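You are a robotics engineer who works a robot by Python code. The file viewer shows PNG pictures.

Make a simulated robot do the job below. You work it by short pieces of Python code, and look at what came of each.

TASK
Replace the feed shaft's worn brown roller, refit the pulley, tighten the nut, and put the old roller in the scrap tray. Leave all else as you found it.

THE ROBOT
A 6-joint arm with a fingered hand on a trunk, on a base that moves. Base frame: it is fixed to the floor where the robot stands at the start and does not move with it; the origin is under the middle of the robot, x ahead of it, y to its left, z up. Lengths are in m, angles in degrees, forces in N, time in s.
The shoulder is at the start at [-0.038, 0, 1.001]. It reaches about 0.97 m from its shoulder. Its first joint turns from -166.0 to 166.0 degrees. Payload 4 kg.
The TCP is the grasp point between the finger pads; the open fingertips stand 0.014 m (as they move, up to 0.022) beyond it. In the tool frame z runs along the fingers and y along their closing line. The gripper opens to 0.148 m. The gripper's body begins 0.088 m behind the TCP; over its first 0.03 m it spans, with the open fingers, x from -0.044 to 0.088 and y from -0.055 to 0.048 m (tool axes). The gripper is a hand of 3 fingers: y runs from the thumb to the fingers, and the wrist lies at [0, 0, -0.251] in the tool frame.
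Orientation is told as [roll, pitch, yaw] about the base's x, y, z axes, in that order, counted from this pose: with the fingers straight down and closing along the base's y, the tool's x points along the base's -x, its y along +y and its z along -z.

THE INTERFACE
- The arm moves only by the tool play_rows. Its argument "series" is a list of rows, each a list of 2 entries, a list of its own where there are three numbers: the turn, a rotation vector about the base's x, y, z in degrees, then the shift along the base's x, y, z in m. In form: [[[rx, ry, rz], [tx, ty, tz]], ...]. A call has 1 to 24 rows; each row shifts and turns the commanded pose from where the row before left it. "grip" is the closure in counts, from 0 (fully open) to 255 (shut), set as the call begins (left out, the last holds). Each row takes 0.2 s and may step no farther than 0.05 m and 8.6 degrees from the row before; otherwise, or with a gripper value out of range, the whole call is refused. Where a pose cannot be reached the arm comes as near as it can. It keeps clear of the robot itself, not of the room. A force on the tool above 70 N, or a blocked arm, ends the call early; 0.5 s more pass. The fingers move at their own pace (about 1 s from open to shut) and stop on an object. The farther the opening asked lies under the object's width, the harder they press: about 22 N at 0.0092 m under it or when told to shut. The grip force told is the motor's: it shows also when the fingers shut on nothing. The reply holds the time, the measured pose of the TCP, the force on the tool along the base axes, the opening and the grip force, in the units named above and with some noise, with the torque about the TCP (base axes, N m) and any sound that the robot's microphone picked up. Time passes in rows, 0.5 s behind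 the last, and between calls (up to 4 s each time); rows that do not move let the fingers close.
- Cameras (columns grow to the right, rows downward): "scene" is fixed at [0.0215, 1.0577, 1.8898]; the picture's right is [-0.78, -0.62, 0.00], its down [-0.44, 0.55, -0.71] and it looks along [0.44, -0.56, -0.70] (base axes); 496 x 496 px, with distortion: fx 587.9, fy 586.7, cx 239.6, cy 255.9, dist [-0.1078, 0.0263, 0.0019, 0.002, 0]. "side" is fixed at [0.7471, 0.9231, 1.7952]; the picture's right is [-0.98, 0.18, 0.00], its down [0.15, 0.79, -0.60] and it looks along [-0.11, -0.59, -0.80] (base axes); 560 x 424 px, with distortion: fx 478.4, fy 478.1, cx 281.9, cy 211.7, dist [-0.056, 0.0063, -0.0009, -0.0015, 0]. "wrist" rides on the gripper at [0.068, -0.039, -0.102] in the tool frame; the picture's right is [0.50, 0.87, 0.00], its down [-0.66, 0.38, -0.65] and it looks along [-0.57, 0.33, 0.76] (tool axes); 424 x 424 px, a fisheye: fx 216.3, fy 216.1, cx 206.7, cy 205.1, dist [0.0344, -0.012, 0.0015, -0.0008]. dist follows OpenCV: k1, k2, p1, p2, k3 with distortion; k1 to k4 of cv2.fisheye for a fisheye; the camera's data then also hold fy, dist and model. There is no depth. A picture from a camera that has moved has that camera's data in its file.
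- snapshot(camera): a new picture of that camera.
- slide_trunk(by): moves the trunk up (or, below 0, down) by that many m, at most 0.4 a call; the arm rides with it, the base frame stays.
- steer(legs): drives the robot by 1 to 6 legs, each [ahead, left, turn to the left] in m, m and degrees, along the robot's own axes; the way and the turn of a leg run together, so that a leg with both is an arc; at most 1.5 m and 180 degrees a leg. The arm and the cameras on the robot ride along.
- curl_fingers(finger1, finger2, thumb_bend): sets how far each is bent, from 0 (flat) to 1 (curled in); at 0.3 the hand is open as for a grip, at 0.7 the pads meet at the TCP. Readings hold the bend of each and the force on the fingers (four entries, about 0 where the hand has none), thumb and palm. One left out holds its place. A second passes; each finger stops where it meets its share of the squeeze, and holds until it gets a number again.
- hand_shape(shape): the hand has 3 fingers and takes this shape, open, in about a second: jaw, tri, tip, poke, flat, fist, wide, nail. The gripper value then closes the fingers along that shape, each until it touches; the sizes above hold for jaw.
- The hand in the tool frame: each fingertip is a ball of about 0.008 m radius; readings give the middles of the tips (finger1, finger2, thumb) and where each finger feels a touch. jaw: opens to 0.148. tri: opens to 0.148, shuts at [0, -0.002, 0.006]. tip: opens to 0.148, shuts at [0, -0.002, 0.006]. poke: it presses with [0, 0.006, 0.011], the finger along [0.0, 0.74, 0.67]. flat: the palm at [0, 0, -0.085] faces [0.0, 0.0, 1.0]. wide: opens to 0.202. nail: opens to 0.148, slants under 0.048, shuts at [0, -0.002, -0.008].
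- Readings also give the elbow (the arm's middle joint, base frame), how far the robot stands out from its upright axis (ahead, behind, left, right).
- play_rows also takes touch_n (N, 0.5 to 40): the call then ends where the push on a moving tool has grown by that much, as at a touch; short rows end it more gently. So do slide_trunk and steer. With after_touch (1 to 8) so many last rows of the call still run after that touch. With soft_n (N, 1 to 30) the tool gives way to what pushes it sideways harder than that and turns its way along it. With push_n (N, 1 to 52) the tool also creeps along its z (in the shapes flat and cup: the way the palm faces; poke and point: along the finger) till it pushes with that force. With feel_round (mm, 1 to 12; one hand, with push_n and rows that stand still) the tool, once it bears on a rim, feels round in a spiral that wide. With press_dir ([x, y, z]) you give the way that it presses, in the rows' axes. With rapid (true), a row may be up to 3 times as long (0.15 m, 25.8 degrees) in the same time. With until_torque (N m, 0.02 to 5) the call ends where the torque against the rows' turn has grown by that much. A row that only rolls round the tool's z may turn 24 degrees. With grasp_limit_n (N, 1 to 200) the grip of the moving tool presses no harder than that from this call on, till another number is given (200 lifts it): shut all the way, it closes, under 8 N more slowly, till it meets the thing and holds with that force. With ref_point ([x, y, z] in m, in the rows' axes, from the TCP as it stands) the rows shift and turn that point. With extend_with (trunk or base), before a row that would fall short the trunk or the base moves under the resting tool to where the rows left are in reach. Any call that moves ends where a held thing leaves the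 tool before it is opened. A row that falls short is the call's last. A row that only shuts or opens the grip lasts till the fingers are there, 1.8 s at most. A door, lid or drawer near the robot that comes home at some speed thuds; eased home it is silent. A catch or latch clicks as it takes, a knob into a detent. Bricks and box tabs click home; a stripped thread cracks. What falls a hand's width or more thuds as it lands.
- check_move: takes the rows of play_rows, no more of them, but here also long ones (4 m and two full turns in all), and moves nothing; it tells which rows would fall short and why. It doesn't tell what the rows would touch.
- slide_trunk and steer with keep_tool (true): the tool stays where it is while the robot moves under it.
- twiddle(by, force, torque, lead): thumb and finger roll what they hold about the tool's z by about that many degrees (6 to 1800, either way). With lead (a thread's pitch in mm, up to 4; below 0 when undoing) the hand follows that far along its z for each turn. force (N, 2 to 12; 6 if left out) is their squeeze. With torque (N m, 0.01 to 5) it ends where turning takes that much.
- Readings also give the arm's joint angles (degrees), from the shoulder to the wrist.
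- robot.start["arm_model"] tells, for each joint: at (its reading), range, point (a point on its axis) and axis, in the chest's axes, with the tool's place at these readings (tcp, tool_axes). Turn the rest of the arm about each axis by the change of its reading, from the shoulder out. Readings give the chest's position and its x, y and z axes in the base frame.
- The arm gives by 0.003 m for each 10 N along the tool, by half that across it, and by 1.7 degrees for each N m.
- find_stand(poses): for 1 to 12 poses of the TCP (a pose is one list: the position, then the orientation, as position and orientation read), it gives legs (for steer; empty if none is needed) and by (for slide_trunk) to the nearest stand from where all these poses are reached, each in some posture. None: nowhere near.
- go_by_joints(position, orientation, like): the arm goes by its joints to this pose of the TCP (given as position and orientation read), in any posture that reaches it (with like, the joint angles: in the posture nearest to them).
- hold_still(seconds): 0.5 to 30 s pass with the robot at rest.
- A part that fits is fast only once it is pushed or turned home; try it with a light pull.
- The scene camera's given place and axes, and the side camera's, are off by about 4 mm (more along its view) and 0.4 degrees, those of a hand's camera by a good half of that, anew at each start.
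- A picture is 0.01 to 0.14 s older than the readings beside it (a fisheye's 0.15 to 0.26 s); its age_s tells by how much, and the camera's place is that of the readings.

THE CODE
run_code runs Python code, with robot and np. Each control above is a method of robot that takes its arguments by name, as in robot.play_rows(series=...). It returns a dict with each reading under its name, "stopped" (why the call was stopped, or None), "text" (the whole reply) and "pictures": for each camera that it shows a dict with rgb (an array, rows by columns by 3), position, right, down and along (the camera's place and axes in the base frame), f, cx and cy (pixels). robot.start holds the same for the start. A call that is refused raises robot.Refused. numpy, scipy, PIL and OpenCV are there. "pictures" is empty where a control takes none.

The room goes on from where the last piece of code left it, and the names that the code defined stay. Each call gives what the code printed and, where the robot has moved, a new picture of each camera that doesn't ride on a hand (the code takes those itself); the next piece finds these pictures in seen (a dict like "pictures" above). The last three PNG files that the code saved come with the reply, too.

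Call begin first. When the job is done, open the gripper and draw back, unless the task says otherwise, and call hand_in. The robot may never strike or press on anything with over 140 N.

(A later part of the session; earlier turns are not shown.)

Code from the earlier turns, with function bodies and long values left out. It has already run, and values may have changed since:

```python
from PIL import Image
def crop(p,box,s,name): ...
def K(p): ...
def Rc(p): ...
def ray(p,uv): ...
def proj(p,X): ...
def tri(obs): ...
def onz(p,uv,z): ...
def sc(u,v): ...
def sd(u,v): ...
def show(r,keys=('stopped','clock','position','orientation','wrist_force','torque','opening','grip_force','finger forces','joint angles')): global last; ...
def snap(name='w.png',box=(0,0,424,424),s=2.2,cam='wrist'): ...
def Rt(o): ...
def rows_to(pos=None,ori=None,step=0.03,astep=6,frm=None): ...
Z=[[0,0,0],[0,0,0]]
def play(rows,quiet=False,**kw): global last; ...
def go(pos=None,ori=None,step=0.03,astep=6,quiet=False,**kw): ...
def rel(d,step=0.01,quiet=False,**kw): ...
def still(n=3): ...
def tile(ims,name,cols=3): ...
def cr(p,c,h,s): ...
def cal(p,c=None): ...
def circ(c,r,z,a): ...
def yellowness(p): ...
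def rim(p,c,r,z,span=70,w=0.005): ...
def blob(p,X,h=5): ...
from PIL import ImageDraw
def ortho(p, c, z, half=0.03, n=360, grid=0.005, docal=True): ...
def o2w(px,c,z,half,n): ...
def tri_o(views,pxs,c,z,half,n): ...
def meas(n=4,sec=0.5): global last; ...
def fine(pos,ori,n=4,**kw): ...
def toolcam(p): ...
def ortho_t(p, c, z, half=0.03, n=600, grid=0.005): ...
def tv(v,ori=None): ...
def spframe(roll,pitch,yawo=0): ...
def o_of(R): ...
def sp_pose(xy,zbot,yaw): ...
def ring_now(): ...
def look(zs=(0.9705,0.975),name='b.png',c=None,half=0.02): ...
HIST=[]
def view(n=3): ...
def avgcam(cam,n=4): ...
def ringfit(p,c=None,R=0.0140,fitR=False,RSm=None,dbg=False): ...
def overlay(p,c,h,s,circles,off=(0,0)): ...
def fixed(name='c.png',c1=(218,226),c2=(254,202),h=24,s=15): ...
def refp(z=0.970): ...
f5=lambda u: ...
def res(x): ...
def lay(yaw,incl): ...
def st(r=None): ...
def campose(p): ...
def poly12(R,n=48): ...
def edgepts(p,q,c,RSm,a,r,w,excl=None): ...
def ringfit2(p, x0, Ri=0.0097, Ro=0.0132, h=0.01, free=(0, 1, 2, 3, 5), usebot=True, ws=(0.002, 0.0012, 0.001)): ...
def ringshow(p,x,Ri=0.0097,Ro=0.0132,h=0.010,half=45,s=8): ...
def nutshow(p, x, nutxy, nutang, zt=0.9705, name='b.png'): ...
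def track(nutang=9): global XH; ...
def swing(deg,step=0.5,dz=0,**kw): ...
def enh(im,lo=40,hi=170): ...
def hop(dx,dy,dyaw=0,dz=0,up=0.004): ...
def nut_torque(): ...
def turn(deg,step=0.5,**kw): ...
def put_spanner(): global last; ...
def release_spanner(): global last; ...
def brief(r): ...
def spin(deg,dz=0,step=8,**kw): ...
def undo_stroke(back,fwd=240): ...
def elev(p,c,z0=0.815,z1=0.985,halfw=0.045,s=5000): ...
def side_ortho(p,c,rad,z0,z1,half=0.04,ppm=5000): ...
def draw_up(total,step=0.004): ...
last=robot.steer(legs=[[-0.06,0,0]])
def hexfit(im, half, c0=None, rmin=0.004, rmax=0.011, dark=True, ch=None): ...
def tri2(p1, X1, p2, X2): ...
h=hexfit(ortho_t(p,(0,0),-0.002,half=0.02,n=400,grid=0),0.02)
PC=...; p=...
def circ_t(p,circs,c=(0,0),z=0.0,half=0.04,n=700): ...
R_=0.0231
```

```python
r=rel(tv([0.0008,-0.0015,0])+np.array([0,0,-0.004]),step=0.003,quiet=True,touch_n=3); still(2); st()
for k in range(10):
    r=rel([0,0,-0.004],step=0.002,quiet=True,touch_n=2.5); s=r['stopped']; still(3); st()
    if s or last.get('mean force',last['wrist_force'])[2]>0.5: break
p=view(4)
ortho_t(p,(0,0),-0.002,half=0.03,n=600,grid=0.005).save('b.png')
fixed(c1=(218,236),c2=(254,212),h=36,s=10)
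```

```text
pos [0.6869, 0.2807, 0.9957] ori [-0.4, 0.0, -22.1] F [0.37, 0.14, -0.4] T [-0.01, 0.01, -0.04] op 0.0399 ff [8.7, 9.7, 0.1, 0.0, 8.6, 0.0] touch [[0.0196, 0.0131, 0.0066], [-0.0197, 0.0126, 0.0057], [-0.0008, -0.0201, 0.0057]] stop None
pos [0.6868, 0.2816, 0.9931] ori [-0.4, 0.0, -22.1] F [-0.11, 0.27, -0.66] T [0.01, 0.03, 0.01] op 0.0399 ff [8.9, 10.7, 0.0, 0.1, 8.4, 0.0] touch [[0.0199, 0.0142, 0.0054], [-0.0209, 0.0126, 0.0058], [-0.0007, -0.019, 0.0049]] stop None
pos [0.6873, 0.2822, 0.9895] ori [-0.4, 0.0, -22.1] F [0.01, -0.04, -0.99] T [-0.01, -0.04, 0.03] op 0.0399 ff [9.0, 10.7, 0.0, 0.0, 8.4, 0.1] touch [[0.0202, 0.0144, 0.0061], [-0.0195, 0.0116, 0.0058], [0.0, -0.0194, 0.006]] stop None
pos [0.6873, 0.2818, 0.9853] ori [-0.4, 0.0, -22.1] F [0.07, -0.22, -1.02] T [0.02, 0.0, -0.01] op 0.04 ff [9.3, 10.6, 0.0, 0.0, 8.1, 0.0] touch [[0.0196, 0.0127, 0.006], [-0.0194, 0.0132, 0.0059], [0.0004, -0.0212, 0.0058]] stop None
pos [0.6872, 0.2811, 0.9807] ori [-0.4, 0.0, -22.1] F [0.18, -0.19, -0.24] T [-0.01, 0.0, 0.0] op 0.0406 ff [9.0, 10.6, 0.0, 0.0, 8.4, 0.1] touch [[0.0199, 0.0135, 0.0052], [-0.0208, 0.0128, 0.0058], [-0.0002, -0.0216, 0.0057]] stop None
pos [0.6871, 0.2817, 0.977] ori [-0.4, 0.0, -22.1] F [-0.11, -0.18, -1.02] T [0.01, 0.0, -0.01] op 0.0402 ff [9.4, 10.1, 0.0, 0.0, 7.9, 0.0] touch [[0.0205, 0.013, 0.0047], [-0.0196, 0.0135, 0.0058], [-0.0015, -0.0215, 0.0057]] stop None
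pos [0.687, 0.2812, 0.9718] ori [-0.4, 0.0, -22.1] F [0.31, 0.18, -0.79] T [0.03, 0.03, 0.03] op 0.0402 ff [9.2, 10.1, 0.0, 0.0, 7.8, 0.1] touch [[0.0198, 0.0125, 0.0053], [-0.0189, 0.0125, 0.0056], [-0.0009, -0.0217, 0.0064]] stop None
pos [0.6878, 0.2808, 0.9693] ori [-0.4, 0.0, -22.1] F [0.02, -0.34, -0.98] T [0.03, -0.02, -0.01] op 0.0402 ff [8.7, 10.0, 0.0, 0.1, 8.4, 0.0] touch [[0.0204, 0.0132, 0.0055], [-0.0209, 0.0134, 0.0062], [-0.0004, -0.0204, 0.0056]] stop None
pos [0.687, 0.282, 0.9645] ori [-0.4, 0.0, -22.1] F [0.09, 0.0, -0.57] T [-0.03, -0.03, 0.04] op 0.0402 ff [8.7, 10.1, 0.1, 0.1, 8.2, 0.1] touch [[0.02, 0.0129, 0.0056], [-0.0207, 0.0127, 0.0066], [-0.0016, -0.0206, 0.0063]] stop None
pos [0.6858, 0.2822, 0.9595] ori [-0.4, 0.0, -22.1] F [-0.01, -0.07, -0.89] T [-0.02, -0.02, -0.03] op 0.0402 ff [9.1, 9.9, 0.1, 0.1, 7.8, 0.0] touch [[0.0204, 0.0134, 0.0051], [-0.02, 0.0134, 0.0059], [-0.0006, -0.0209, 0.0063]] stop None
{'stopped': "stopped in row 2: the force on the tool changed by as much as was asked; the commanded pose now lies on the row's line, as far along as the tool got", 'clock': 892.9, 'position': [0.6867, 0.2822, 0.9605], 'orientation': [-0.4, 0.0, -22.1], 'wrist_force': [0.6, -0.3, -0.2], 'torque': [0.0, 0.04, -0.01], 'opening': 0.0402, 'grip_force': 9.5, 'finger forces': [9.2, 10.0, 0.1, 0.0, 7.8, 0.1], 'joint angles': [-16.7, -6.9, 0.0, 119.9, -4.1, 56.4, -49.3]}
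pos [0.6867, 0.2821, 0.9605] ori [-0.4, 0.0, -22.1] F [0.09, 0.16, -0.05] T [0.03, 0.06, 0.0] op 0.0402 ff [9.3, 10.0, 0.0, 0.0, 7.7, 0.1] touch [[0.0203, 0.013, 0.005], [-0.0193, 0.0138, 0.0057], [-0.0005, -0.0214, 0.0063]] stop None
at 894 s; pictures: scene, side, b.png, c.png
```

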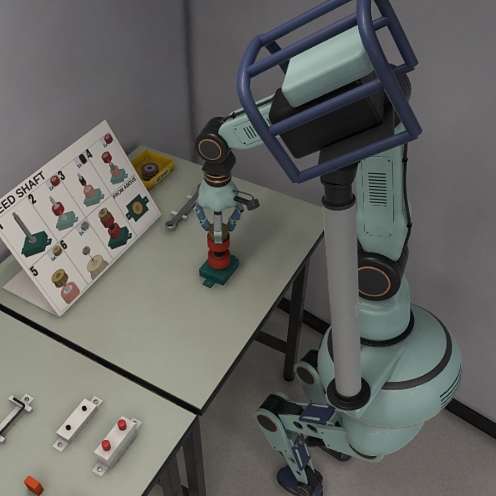

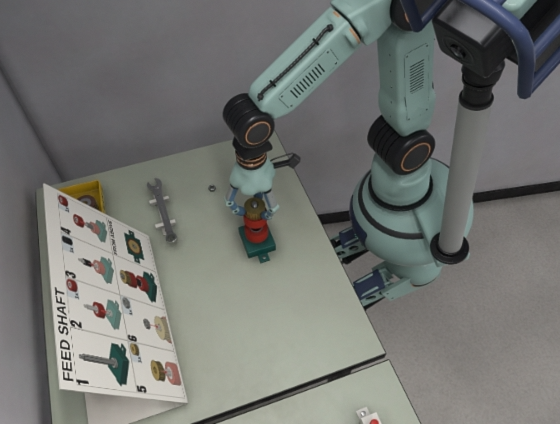

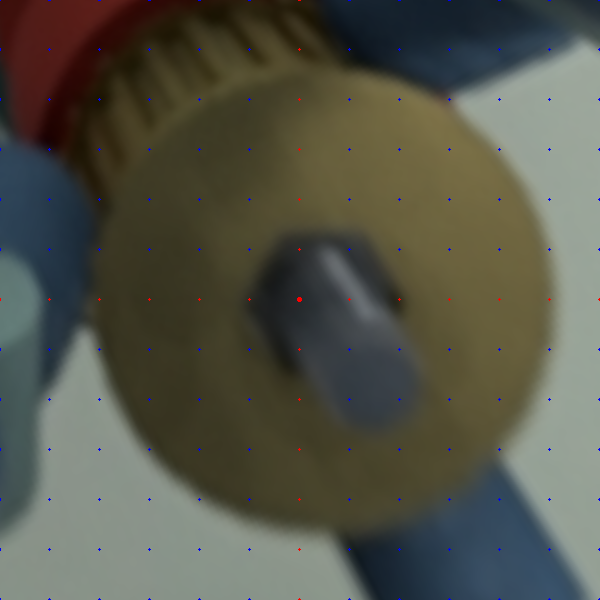

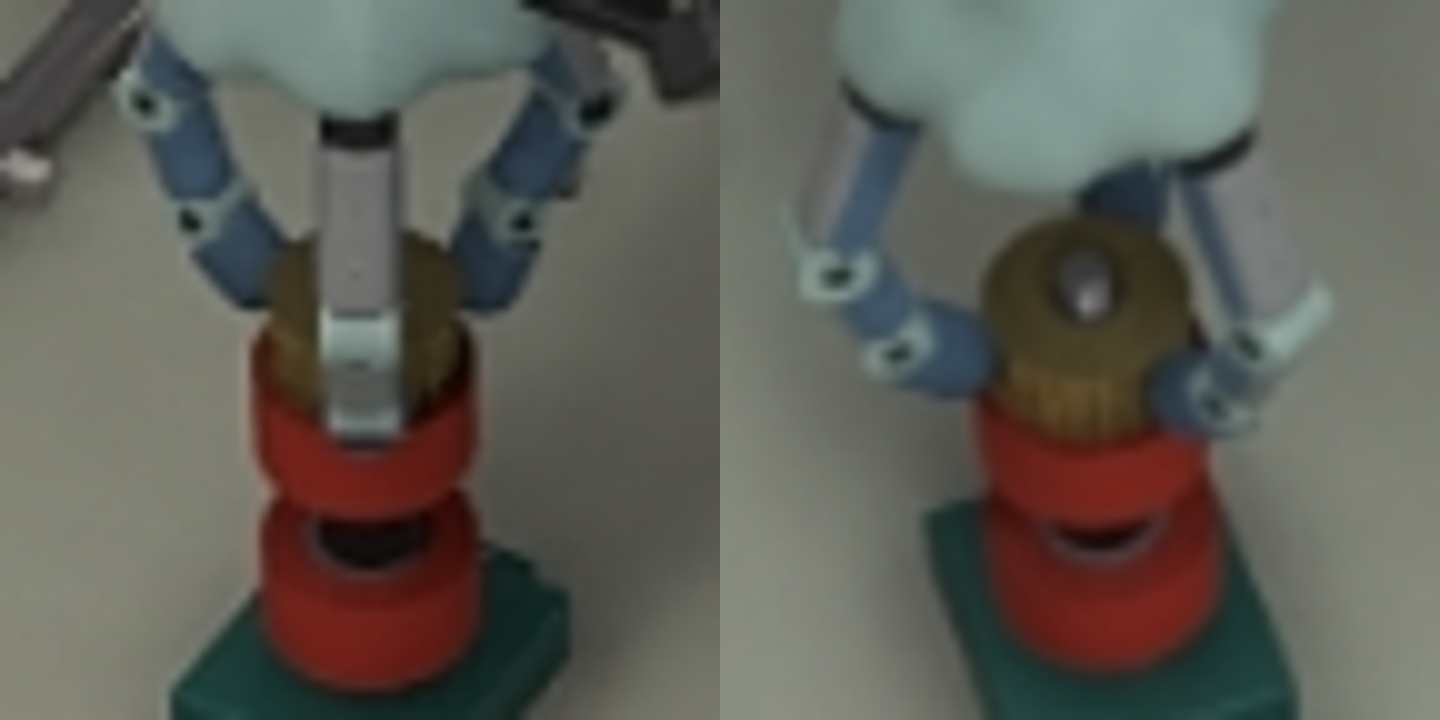

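```python
r=rel([0,0,-0.0012],step=0.001,quiet=True); still(3); st()
r=rel([0,0,0.001],step=0.001,quiet=True); still(2)
play([Z]*4,grip=145,quiet=True); st()
pp=view(3)
tile([ortho_t(HIST[104],(0,0),-0.002,half=0.03,n=600,grid=0.005),ortho_t(pp,(0,0),-0.002,half=0.03,n=600,grid=0.005)],'a.png',2)
r=rel([0,0,0.055],step=0.008,quiet=True,touch_n=5); st()
r=go([0.80,0.12,1.01],[0,0,0],step=0.03,quiet=True)
last=robot.hand_shape(shape='nail')
play([Z]*5,grip=190,grasp_limit_n=200,quiet=True); st()
r=go([0.82,0.12,0.88],[0,0,0],step=0.03,quiet=True); still(2); st()
p=view(4); PNU=p
ortho(p,(0.776,0.097),0.829,half=0.025,n=600,grid=0.005).save('b.png')
for i,q in list(enumerate(HIST))[84:104]: print(i,q['tcp'],q['ori'])
```

```text
pos [0.6867, 0.2822, 0.9603] ori [-0.4, 0.0, -22.1] F [-0.07, 0.35, 2.56] T [0.01, 0.01, 0.01] op 0.0402 ff [9.1, 10.3, 0.0, 0.1, 7.9, 0.0] touch [[0.0195, 0.0131, 0.0046], [-0.0199, 0.0122, 0.0049], [-0.001, -0.0211, 0.0059]] stop None
pos [0.6866, 0.2822, 0.9603] ori [-0.4, 0.0, -22.1] F [0.19, -0.01, 0.51] T [-0.02, 0.0, 0.01] op 0.0624 ff [0.0, 0.0, 0.0, 0.0, 0.1, 0.0] touch None stop None
pos [0.6865, 0.282, 1.0146] ori [-0.4, 0.0, -22.1] F [-0.3, 0.2, 1.0] T [0.07, 0.01, 0.0] op 0.0624 ff [0.0, 0.0, 0.0, 0.0, 0.0, 0.0] touch None stop None
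pos [0.8006, 0.1202, 1.0093] ori [0.4, -0.1, -0.3] F [0.06, 0.15, -0.05] T [0.0, 0.02, -0.02] op 0.0371 ff [0.0, 0.0, 0.0, 0.1, 0.0, 0.0] touch None stop None
pos [0.8186, 0.1208, 0.8799] ori [-0.3, 0.1, 0.2] F [0.12, 0.17, 0.03] T [0.04, 0.02, -0.04] op 0.0371 ff [0.0, 0.0, 0.0, 0.1, 0.0, 0.0] touch None stop None
84 [0.9124 0.1558 0.841 ] [ -0.5  -3.1 -78.1]
85 [0.9137 0.1574 0.8635] [ -0.4  -3.2 -78.2]
86 [0.6886 0.2824 0.994 ] [  0.2   0.  -70.1]
87 [0.6886 0.283  0.9642] [  0.1   0.  -72.9]
88 [0.6886 0.2837 0.963 ] [-0.1 -0.3 17. ]
89 [0.688  0.2845 0.9639] [ 0.1 -0.3 17.4]
90 [0.6888 0.2846 0.971 ] [ 0.   0.  17.8]
91 [0.6889 0.2845 0.9705] [ 0.   0.  17.9]
92 [0.6887 0.283  0.9635] [ 0.   0.  17.8]
93 [0.6883 0.2835 0.9652] [ 0.   0.  17.8]
94 [0.6879 0.2843 0.9649] [ 0.1 -0.1 77.7]
95 [0.6885 0.2847 0.9693] [ 0.1 -0.1 77.7]
96 [0.6877 0.2828 0.9728] [ 0.1 -0.1 77.7]
97 [0.688  0.2848 0.974 ] [ 0.1 -0.1 77.7]
98 [0.688  0.2848 0.974 ] [ 0.1 -0.1 77.7]
99 [0.7788 0.1001 0.8204] [ 0.2 -0.2  0.2]
100 [0.7793 0.101  0.8396] [ 0.2 -0.2  0.2]
101 [0.7559 0.3221 1.01  ] [-0.1  0.   0.1]
102 [0.6892 0.2827 0.9999] [-0.1  0.   0.1]
103 [0.7886 0.2831 0.9307] [  -0.1   -0.1 -149.8]
at 908 s; pictures: scene, side, a.png, b.png
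```

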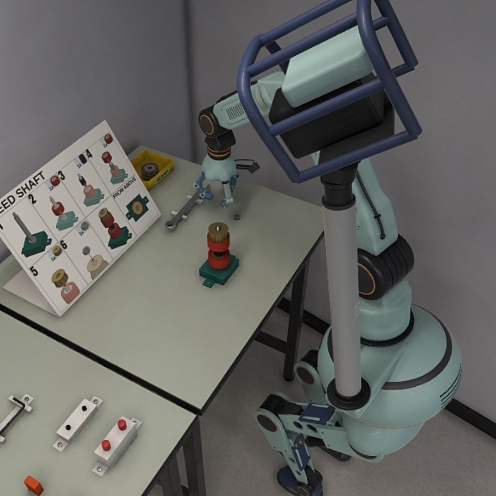

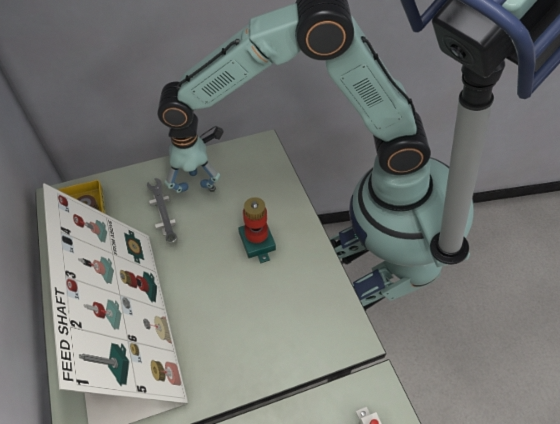

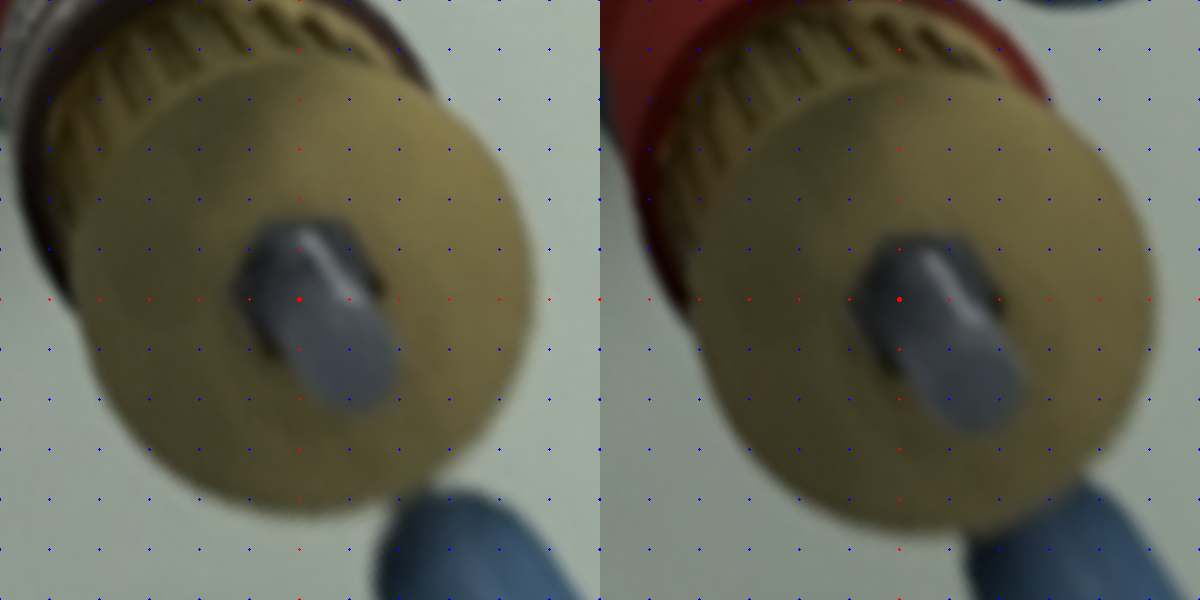

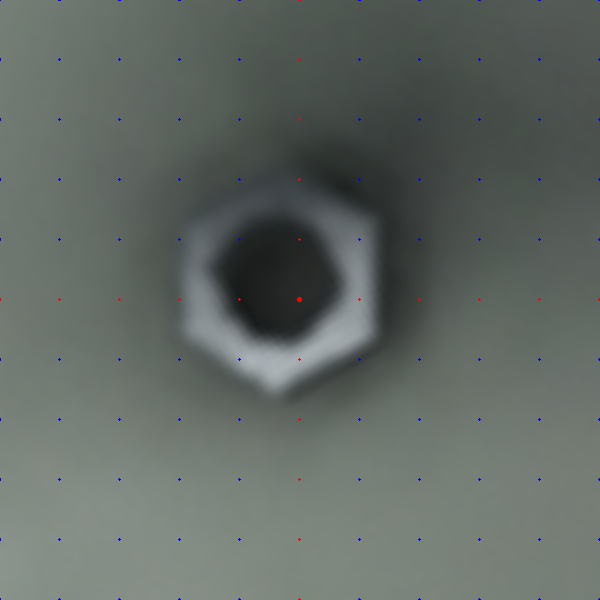

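```python
play([Z]*3,grip=205,quiet=True)
r=go([0.778,0.099,0.86],[0,0,-1],step=0.015,quiet=True)
r=go([0.778,0.099,0.832],[0,0,-1],step=0.005,quiet=True,touch_n=3); still(2); st(); print(last['fingertips'])
p=view(4)
zt=last['position'][2]-0.829
tile([ortho_t(p,(0,0),zt,half=0.025,n=500,grid=0.005),ortho_t(HIST[99],(0,0),-0.0085,half=0.025,n=500,grid=0.005),ortho_t(HIST[98],(0,0),-0.0085,half=0.025,n=500,grid=0.005)],'b.png',3)
```

```text
pos [0.7783, 0.0979, 0.8297] ori [-0.2, -0.1, -1.3] F [0.05, 0.09, -0.22] T [-0.02, -0.03, -0.03] op 0.0276 ff [0.0, 0.0, 0.0, 0.1, 0.0, 0.0] touch None stop None
[[0.0196, 0.0102, -0.0078], [-0.0191, 0.0104, -0.0076], [-0.0004, -0.0235, -0.0078]]
at 913 s; pictures: scene, side, b.png
```

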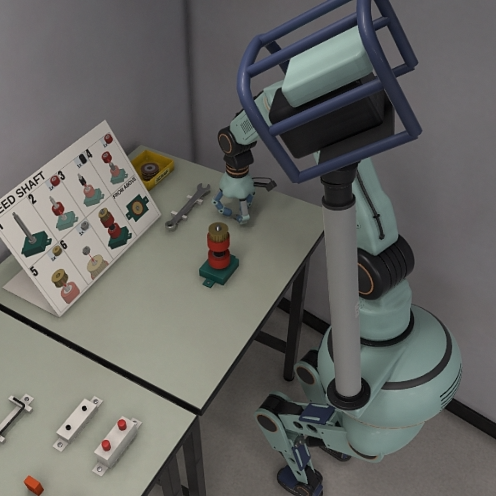

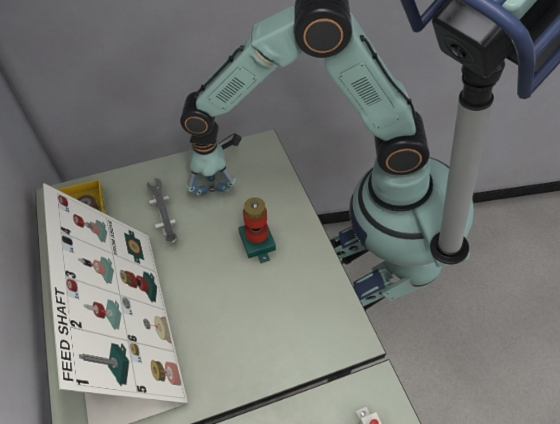

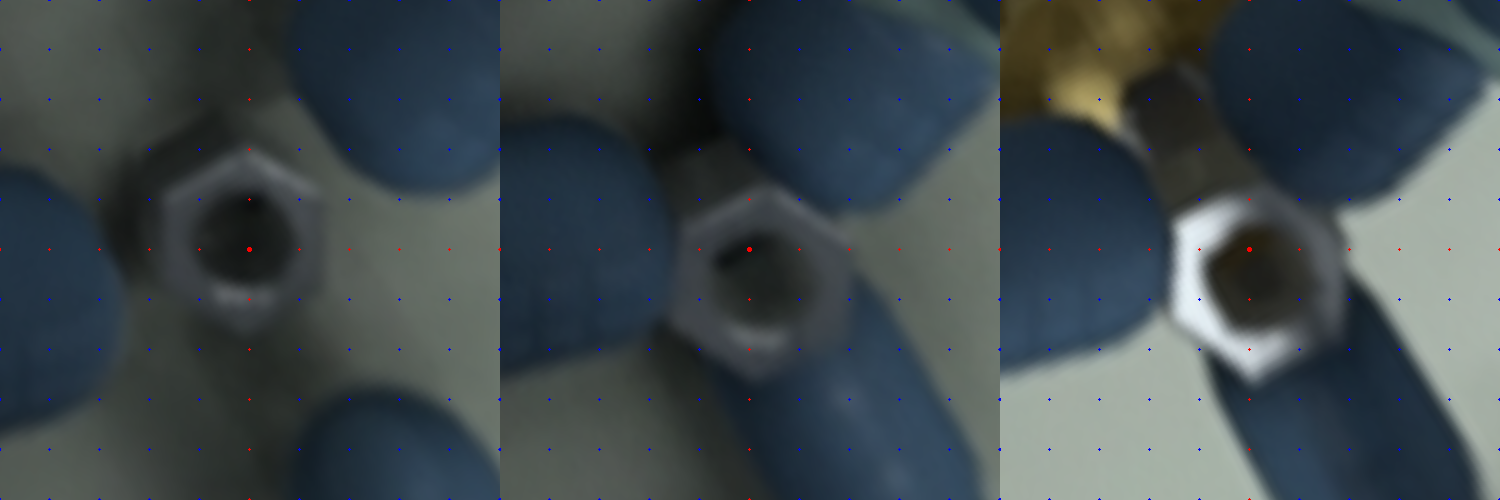

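```python
r=rel([-0.0005,0,-0.014],step=0.002,quiet=True,touch_n=2.5); still(3); st()
r=play([Z]*4,push_n=3,quiet=True); st()
r=play([Z]*9,grip=255,grasp_limit_n=5,push_n=3,quiet=True); st(); print(last['fingertips'])
p1=view(3)
r=rel([0,0,0.016],step=0.008,quiet=True); still(3); st(); print(last['fingertips'])
p=view(4)
tile([ortho_t(p1,(0,0),-0.0085,half=0.025,n=500,grid=0.005),ortho_t(p,(0,0),-0.0085,half=0.025,n=500,grid=0.005)],'b.png',2)
```

```text
{'stopped': "stopped in row 8: the force on the tool changed by as much as was asked; the commanded pose now lies on the row's line, as far along as the tool got", 'clock': 914.9, 'position': [0.777, 0.0997, 0.82], 'orientation': [-0.2, -0.1, -1.3], 'wrist_force': [-0.6, -0.1, 1.2], 'torque': [0.03, -0.02, 0.02], 'opening': 0.0276, 'grip_force': 0.0, 'finger forces': [0.1, 0.3, 0.0, 0.0, 0.2, 0.1], 'joint angles': [11.8, 17.1, 0.0, 112.2, 3.3, 39.6, -102.8]}
pos [0.777, 0.0997, 0.82] ori [-0.2, -0.1, -1.3] F [0.01, -0.09, 0.21] T [-0.02, -0.01, 0.03] op 0.0276 ff [0.1, 0.3, 0.0, 0.1, 0.3, 0.0] touch None stop None
pos [0.7771, 0.0997, 0.8197] ori [-0.2, -0.1, -1.3] F [-0.03, -0.02, 2.86] T [-0.02, -0.03, 0.02] op 0.0288 ff [0.3, 1.0, 0.0, 0.1, 1.0, 0.0] touch [[0.0161, 0.0123, 0.0], [-0.0157, 0.0104, 0.0004], [0.0007, -0.0223, 0.0006]] stop None
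pos [0.7776, 0.0988, 0.8194] ori [-0.2, -0.1, -1.3] F [0.09, 0.02, 2.18] T [-0.01, -0.03, 0.0] op 0.0158 ff [4.1, 4.2, 0.0, 0.1, 4.3, 0.0] touch [[0.0075, 0.0049, -0.0078], [-0.0077, 0.0049, -0.008], [0.0005, -0.0099, -0.0076]] stop None
[[0.0128, 0.0069, -0.0096], [-0.0128, 0.0075, -0.0092], [0.0004, -0.015, -0.0084]]
pos [0.7779, 0.0989, 0.833] ori [-0.2, -0.1, -1.3] F [-0.23, -0.23, -0.23] T [-0.02, -0.05, 0.0] op 0.0157 ff [3.2, 3.3, 0.1, 0.0, 3.1, 0.1] touch [[0.007, 0.0032, -0.0094], [-0.0062, 0.0048, -0.0087], [0.0002, -0.0091, -0.0092]] stop None
[[0.0128, 0.0069, -0.0096], [-0.0128, 0.0075, -0.0092], [0.0004, -0.015, -0.0084]]
at 920 s; pictures: scene, side, b.png
```

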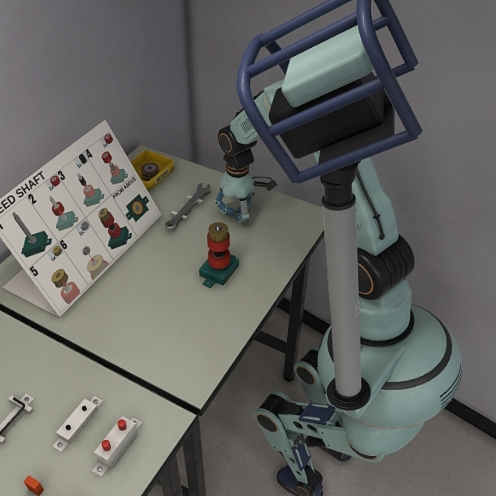

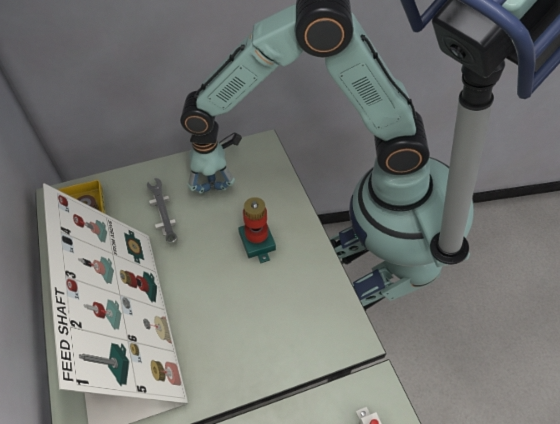

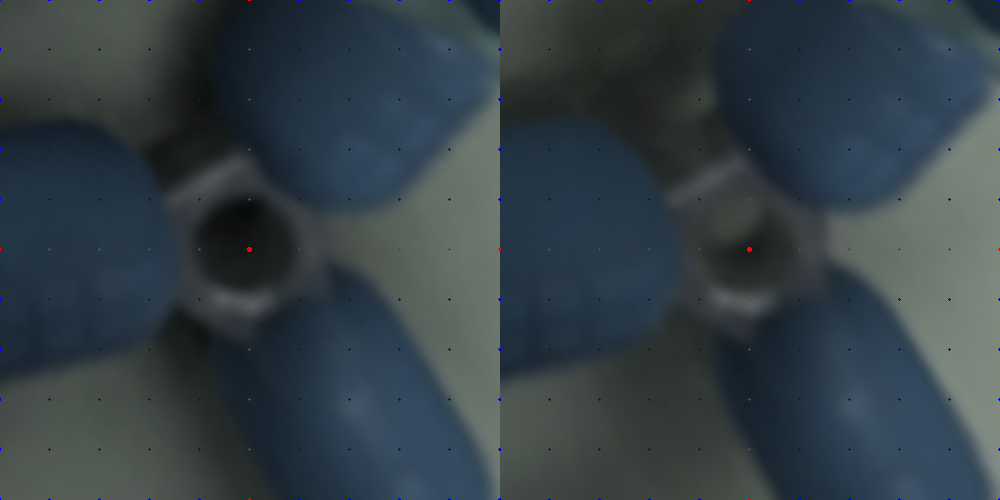

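```python
r=rel([0,0,0.032],step=0.008,quiet=True)
r=go([0.778,0.099,1.005],[0,0,0],step=0.015,quiet=True); st()
r=go([0.688,0.283,1.005],[0,0,77.7],step=0.012,astep=5,quiet=True); st()
r=go([0.688,0.283,0.992],[0,0,77.7],step=0.004,quiet=True); still(3); st()
p=view(5); PN=p
zt=last['position'][2]
tile([ortho_t(p,(0,0),zt-0.9735,half=0.025,n=500,grid=0.005),ortho_t(p,(0,0),zt-0.9628,half=0.03,n=500,grid=0.005),ortho_t(p,(0,0),-0.0085,half=0.025,n=500,grid=0.005)],'b.png',3)
fixed()
```

```text
pos [0.7763, 0.0988, 1.006] ori [0.1, 0.1, -0.3] F [0.1, 0.6, -0.3] T [0.02, 0.03, 0.02] op 0.0157 ff [3.2, 3.2, 0.1, 0.1, 3.1, 0.1] touch [[0.0067, 0.0046, -0.0087], [-0.007, 0.0034, -0.0088], [0.0005, -0.008, -0.0095]] stop None
pos [0.6879, 0.2825, 1.0039] ori [0.4, -0.1, 78.1] F [0.3, 0.1, -0.1] T [-0.02, -0.04, 0.02] op 0.0157 ff [3.2, 3.3, 0.0, 0.0, 3.1, 0.0] touch [[0.0071, 0.0035, -0.0097], [-0.0064, 0.0039, -0.0091], [0.0003, -0.0085, -0.0095]] stop None
pos [0.6884, 0.2818, 0.9925] ori [-0.4, -0.3, 77.4] F [-0.05, 0.2, 0.05] T [-0.01, 0.0, 0.01] op 0.0157 ff [3.1, 3.2, 0.0, 0.1, 3.1, 0.0] touch [[0.0077, 0.0042, -0.0095], [-0.0076, 0.0038, -0.0084], [0.0003, -0.0087, -0.0091]] stop None
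at 929 s; pictures: scene, side, b.png, c.png
```

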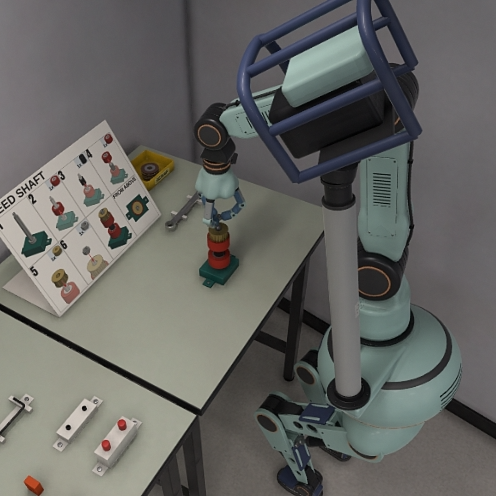

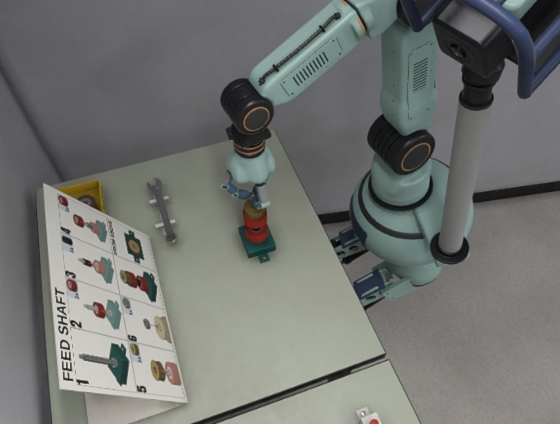

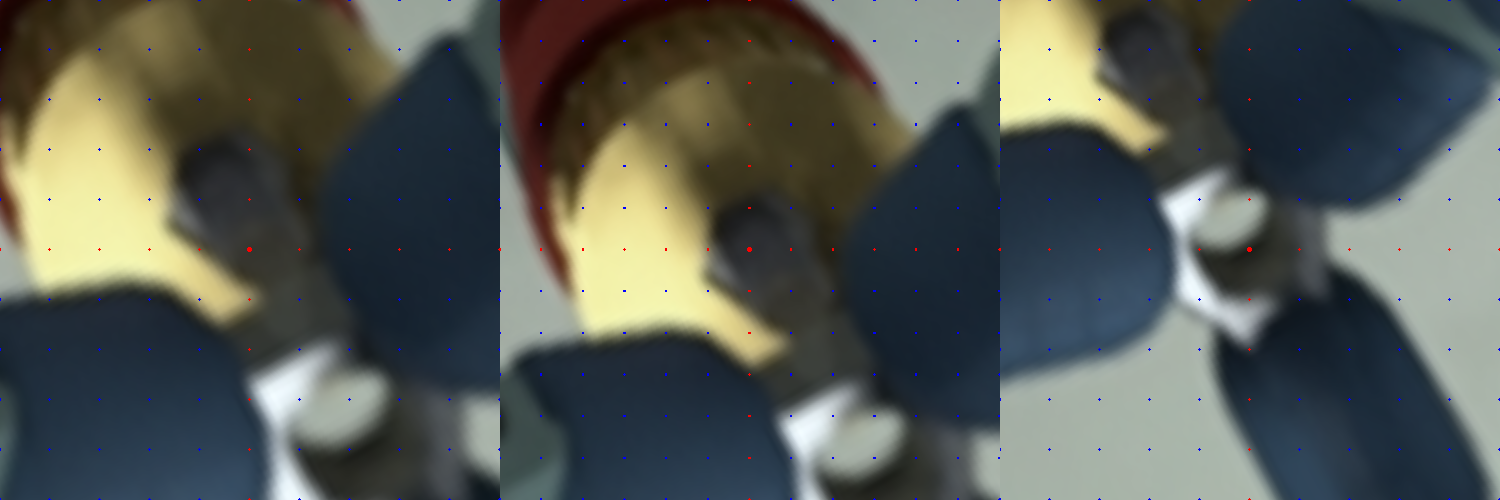

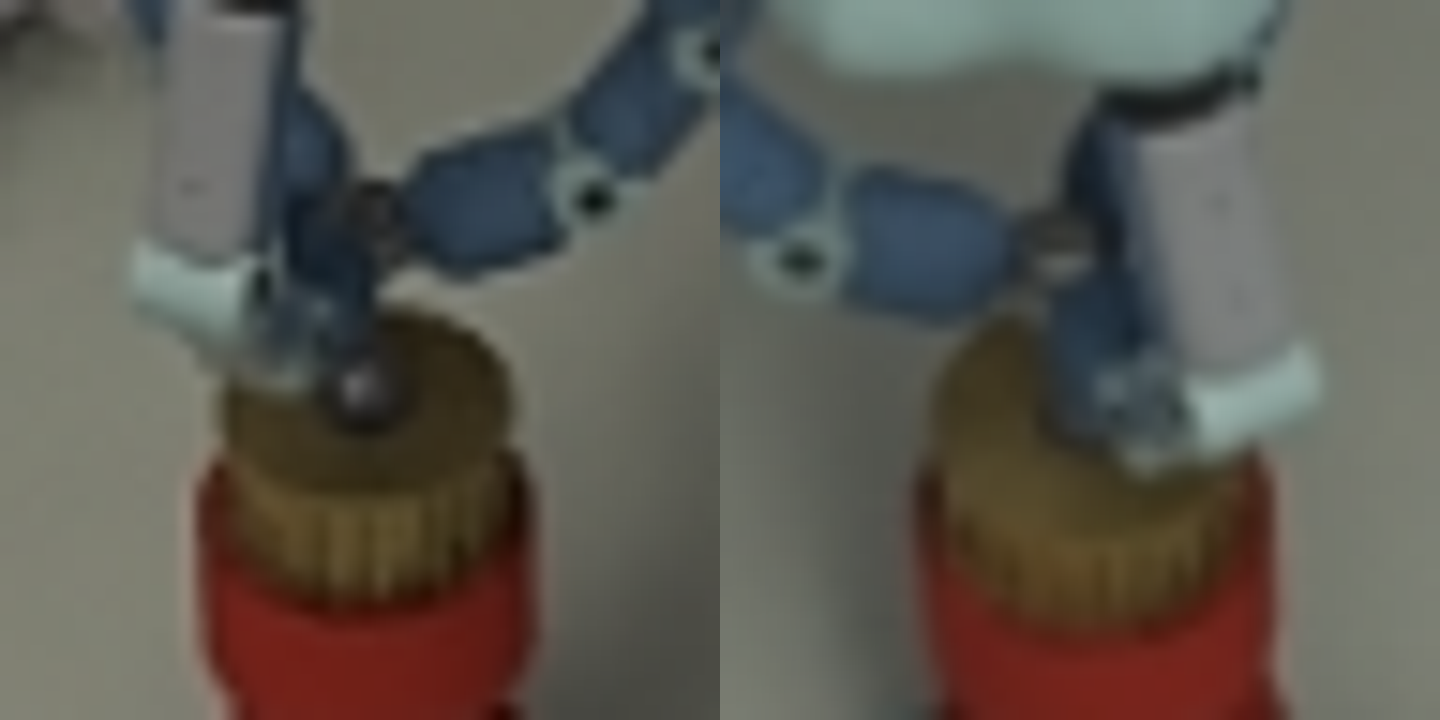

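```python
r=rel(tv([0,0.0012,0])+np.array([0,0,-0.008]),step=0.003,quiet=True); r=rel([0,0,-0.006],step=0.003,quiet=True); still(3); st()
p=view(5); PN=p
def pul(p,cx,cy,zp=0.9628,half=0.035,n=700,gain=1.3):
    d=p['tcp'][2]-zp
    return circ_t(p,[(cx,cy,d,0.0231,(0,255,0)),(cx,cy,d+0.0208,0.0255,(0,255,255)),(cx,cy,d-0.0107,0.0042,(255,0,255)),(cx,cy,d,0.0068,(255,0,0))],z=d,half=half,n=n)
tile([pul(p,0,0),pul(HIST[97],0,0)],'b.png',2)
fixed()
```

```text
pos [0.6884, 0.2831, 0.9763] ori [-0.4, -0.3, 77.4] F [0.38, -0.12, 0.03] T [0.0, 0.01, -0.02] op 0.0156 ff [2.9, 3.1, 0.0, 0.0, 3.2, 0.1] touch [[0.0071, 0.004, -0.0087], [-0.0069, 0.004, -0.0094], [-0.0003, -0.0097, -0.0092]] stop None
at 932 s; pictures: scene, side, b.png, c.png
```

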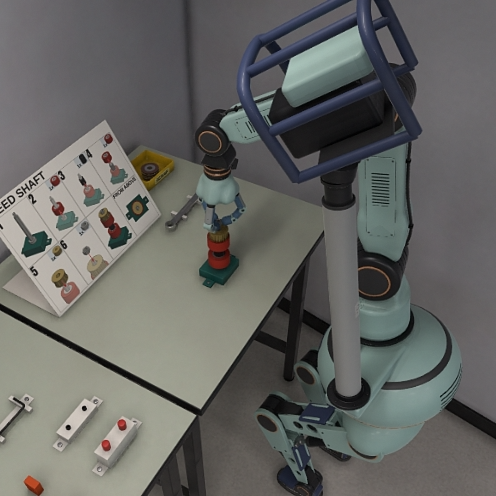

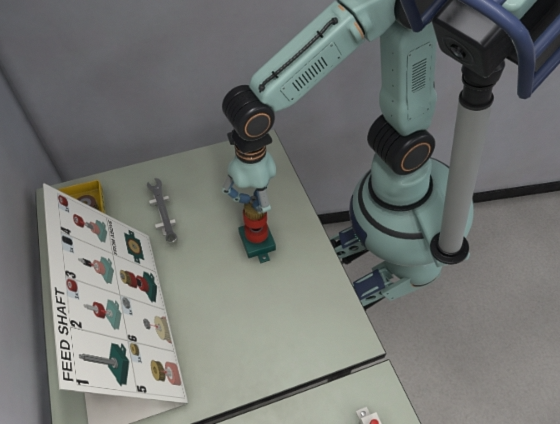

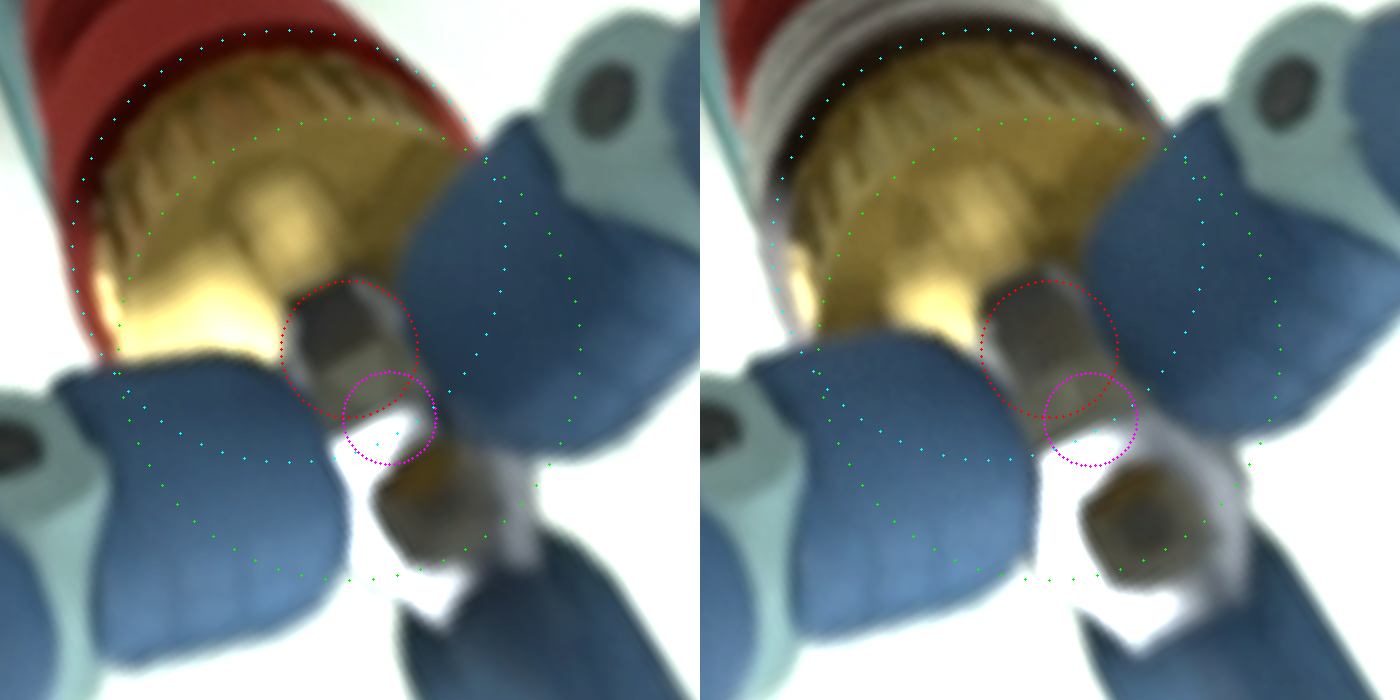

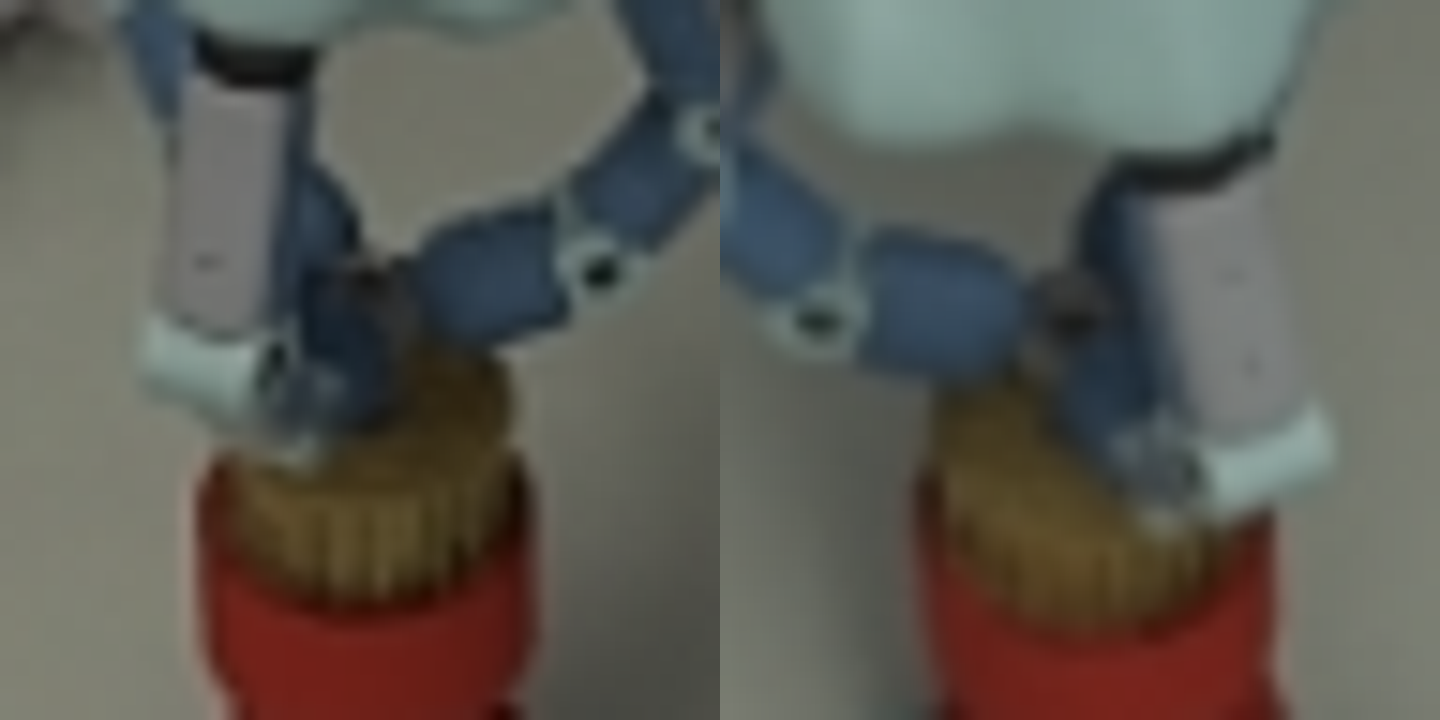

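```python
for k in range(8):
    r=rel([0,0,-0.0015],step=0.0008,quiet=True,touch_n=2.0); s=r['stopped']; still(4); st()
    if s or last['mean force'][2]>0.7: break
p=view(5); PN=p
tile([pul(p,0,0),pul(HIST[94],0,0)],'b.png',2)
fixed()
```

```text
pos [0.6873, 0.2828, 0.9759] ori [-0.4, -0.3, 77.4] F [0.0, 0.03, -0.3] T [0.02, 0.0, -0.01] op 0.0153 ff [3.1, 3.0, 0.0, 0.0, 2.9, 0.1] touch [[0.0073, 0.0037, -0.0092], [-0.0072, 0.0044, -0.0082], [0.0004, -0.0089, -0.0092]] stop None
pos [0.6885, 0.2838, 0.9752] ori [-0.4, -0.3, 77.4] F [-0.07, 0.12, -0.01] T [-0.04, 0.0, -0.03] op 0.0154 ff [2.6, 3.2, 0.1, 0.1, 3.3, 0.0] touch [[0.007, 0.0043, -0.0086], [-0.0073, 0.0032, -0.009], [0.0001, -0.0092, -0.009]] stop None
pos [0.6883, 0.2834, 0.9725] ori [-0.4, -0.3, 77.4] F [0.28, 0.04, 0.01] T [-0.05, -0.05, 0.0] op 0.0149 ff [2.7, 2.7, 0.0, 0.1, 3.0, 0.0] touch [[0.007, 0.0037, -0.0088], [-0.0068, 0.0041, -0.0087], [0.0, -0.0091, -0.0091]] stop None
pos [0.6882, 0.2836, 0.9718] ori [-0.4, -0.3, 77.4] F [-0.33, 0.6, 0.28] T [0.03, 0.02, 0.01] op 0.0149 ff [2.6, 3.3, 0.0, 0.1, 2.8, 0.0] touch [[0.0071, 0.0037, -0.0091], [-0.0079, 0.0045, -0.0101], [0.0007, -0.0095, -0.0091]] stop None
pos [0.6886, 0.2838, 0.9702] ori [-0.4, -0.2, 77.4] F [-0.98, 1.01, 0.14] T [0.01, 0.0, -0.02] op 0.0154 ff [2.1, 2.6, 0.0, 0.0, 1.9, 0.1] touch [[0.007, 0.0048, -0.0089], [-0.0073, 0.0038, -0.0088], [0.0, -0.0085, -0.0094]] stop None
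pos [0.6887, 0.2841, 0.9693] ori [-0.4, -0.2, 77.4] F [-1.09, 0.96, -0.18] T [0.04, -0.01, -0.01] op 0.0152 ff [2.0, 2.7, 0.1, 0.0, 1.4, 0.0] touch [[0.0069, 0.0033, -0.0095], [-0.0076, 0.0036, -0.0085], [0.001, -0.009, -0.0092]] stop None
{'stopped': "stopped in row 2: the force on the tool changed by as much as was asked; the commanded pose now lies on the row's line, as far along as the tool got", 'clock': 943.3, 'position': [0.6886, 0.2841, 0.9687], 'orientation': [-0.4, -0.2, 77.4], 'wrist_force': [-0.8, 0.4, 0.5], 'torque': [-0.02, 0.01, 0.01], 'opening': 0.0152, 'grip_force': 4.6, 'finger forces': [2.3, 3.0, 0.0, 0.0, 2.3, 0.0], 'joint angles': [-16.9, -7.6, 0.0, 119.2, -3.8, 57.2, -148.9]}
pos [0.6886, 0.2842, 0.9687] ori [-0.4, -0.2, 77.4] F [-0.46, 0.81, 0.56] T [0.01, 0.02, -0.02] op 0.0153 ff [2.3, 2.9, 0.1, 0.0, 1.7, 0.0] touch [[0.0068, 0.004, -0.0084], [-0.0079, 0.004, -0.0089], [0.0002, -0.0101, -0.0091]] stop None
at 944 s; pictures: scene, side, b.png, c.png
```

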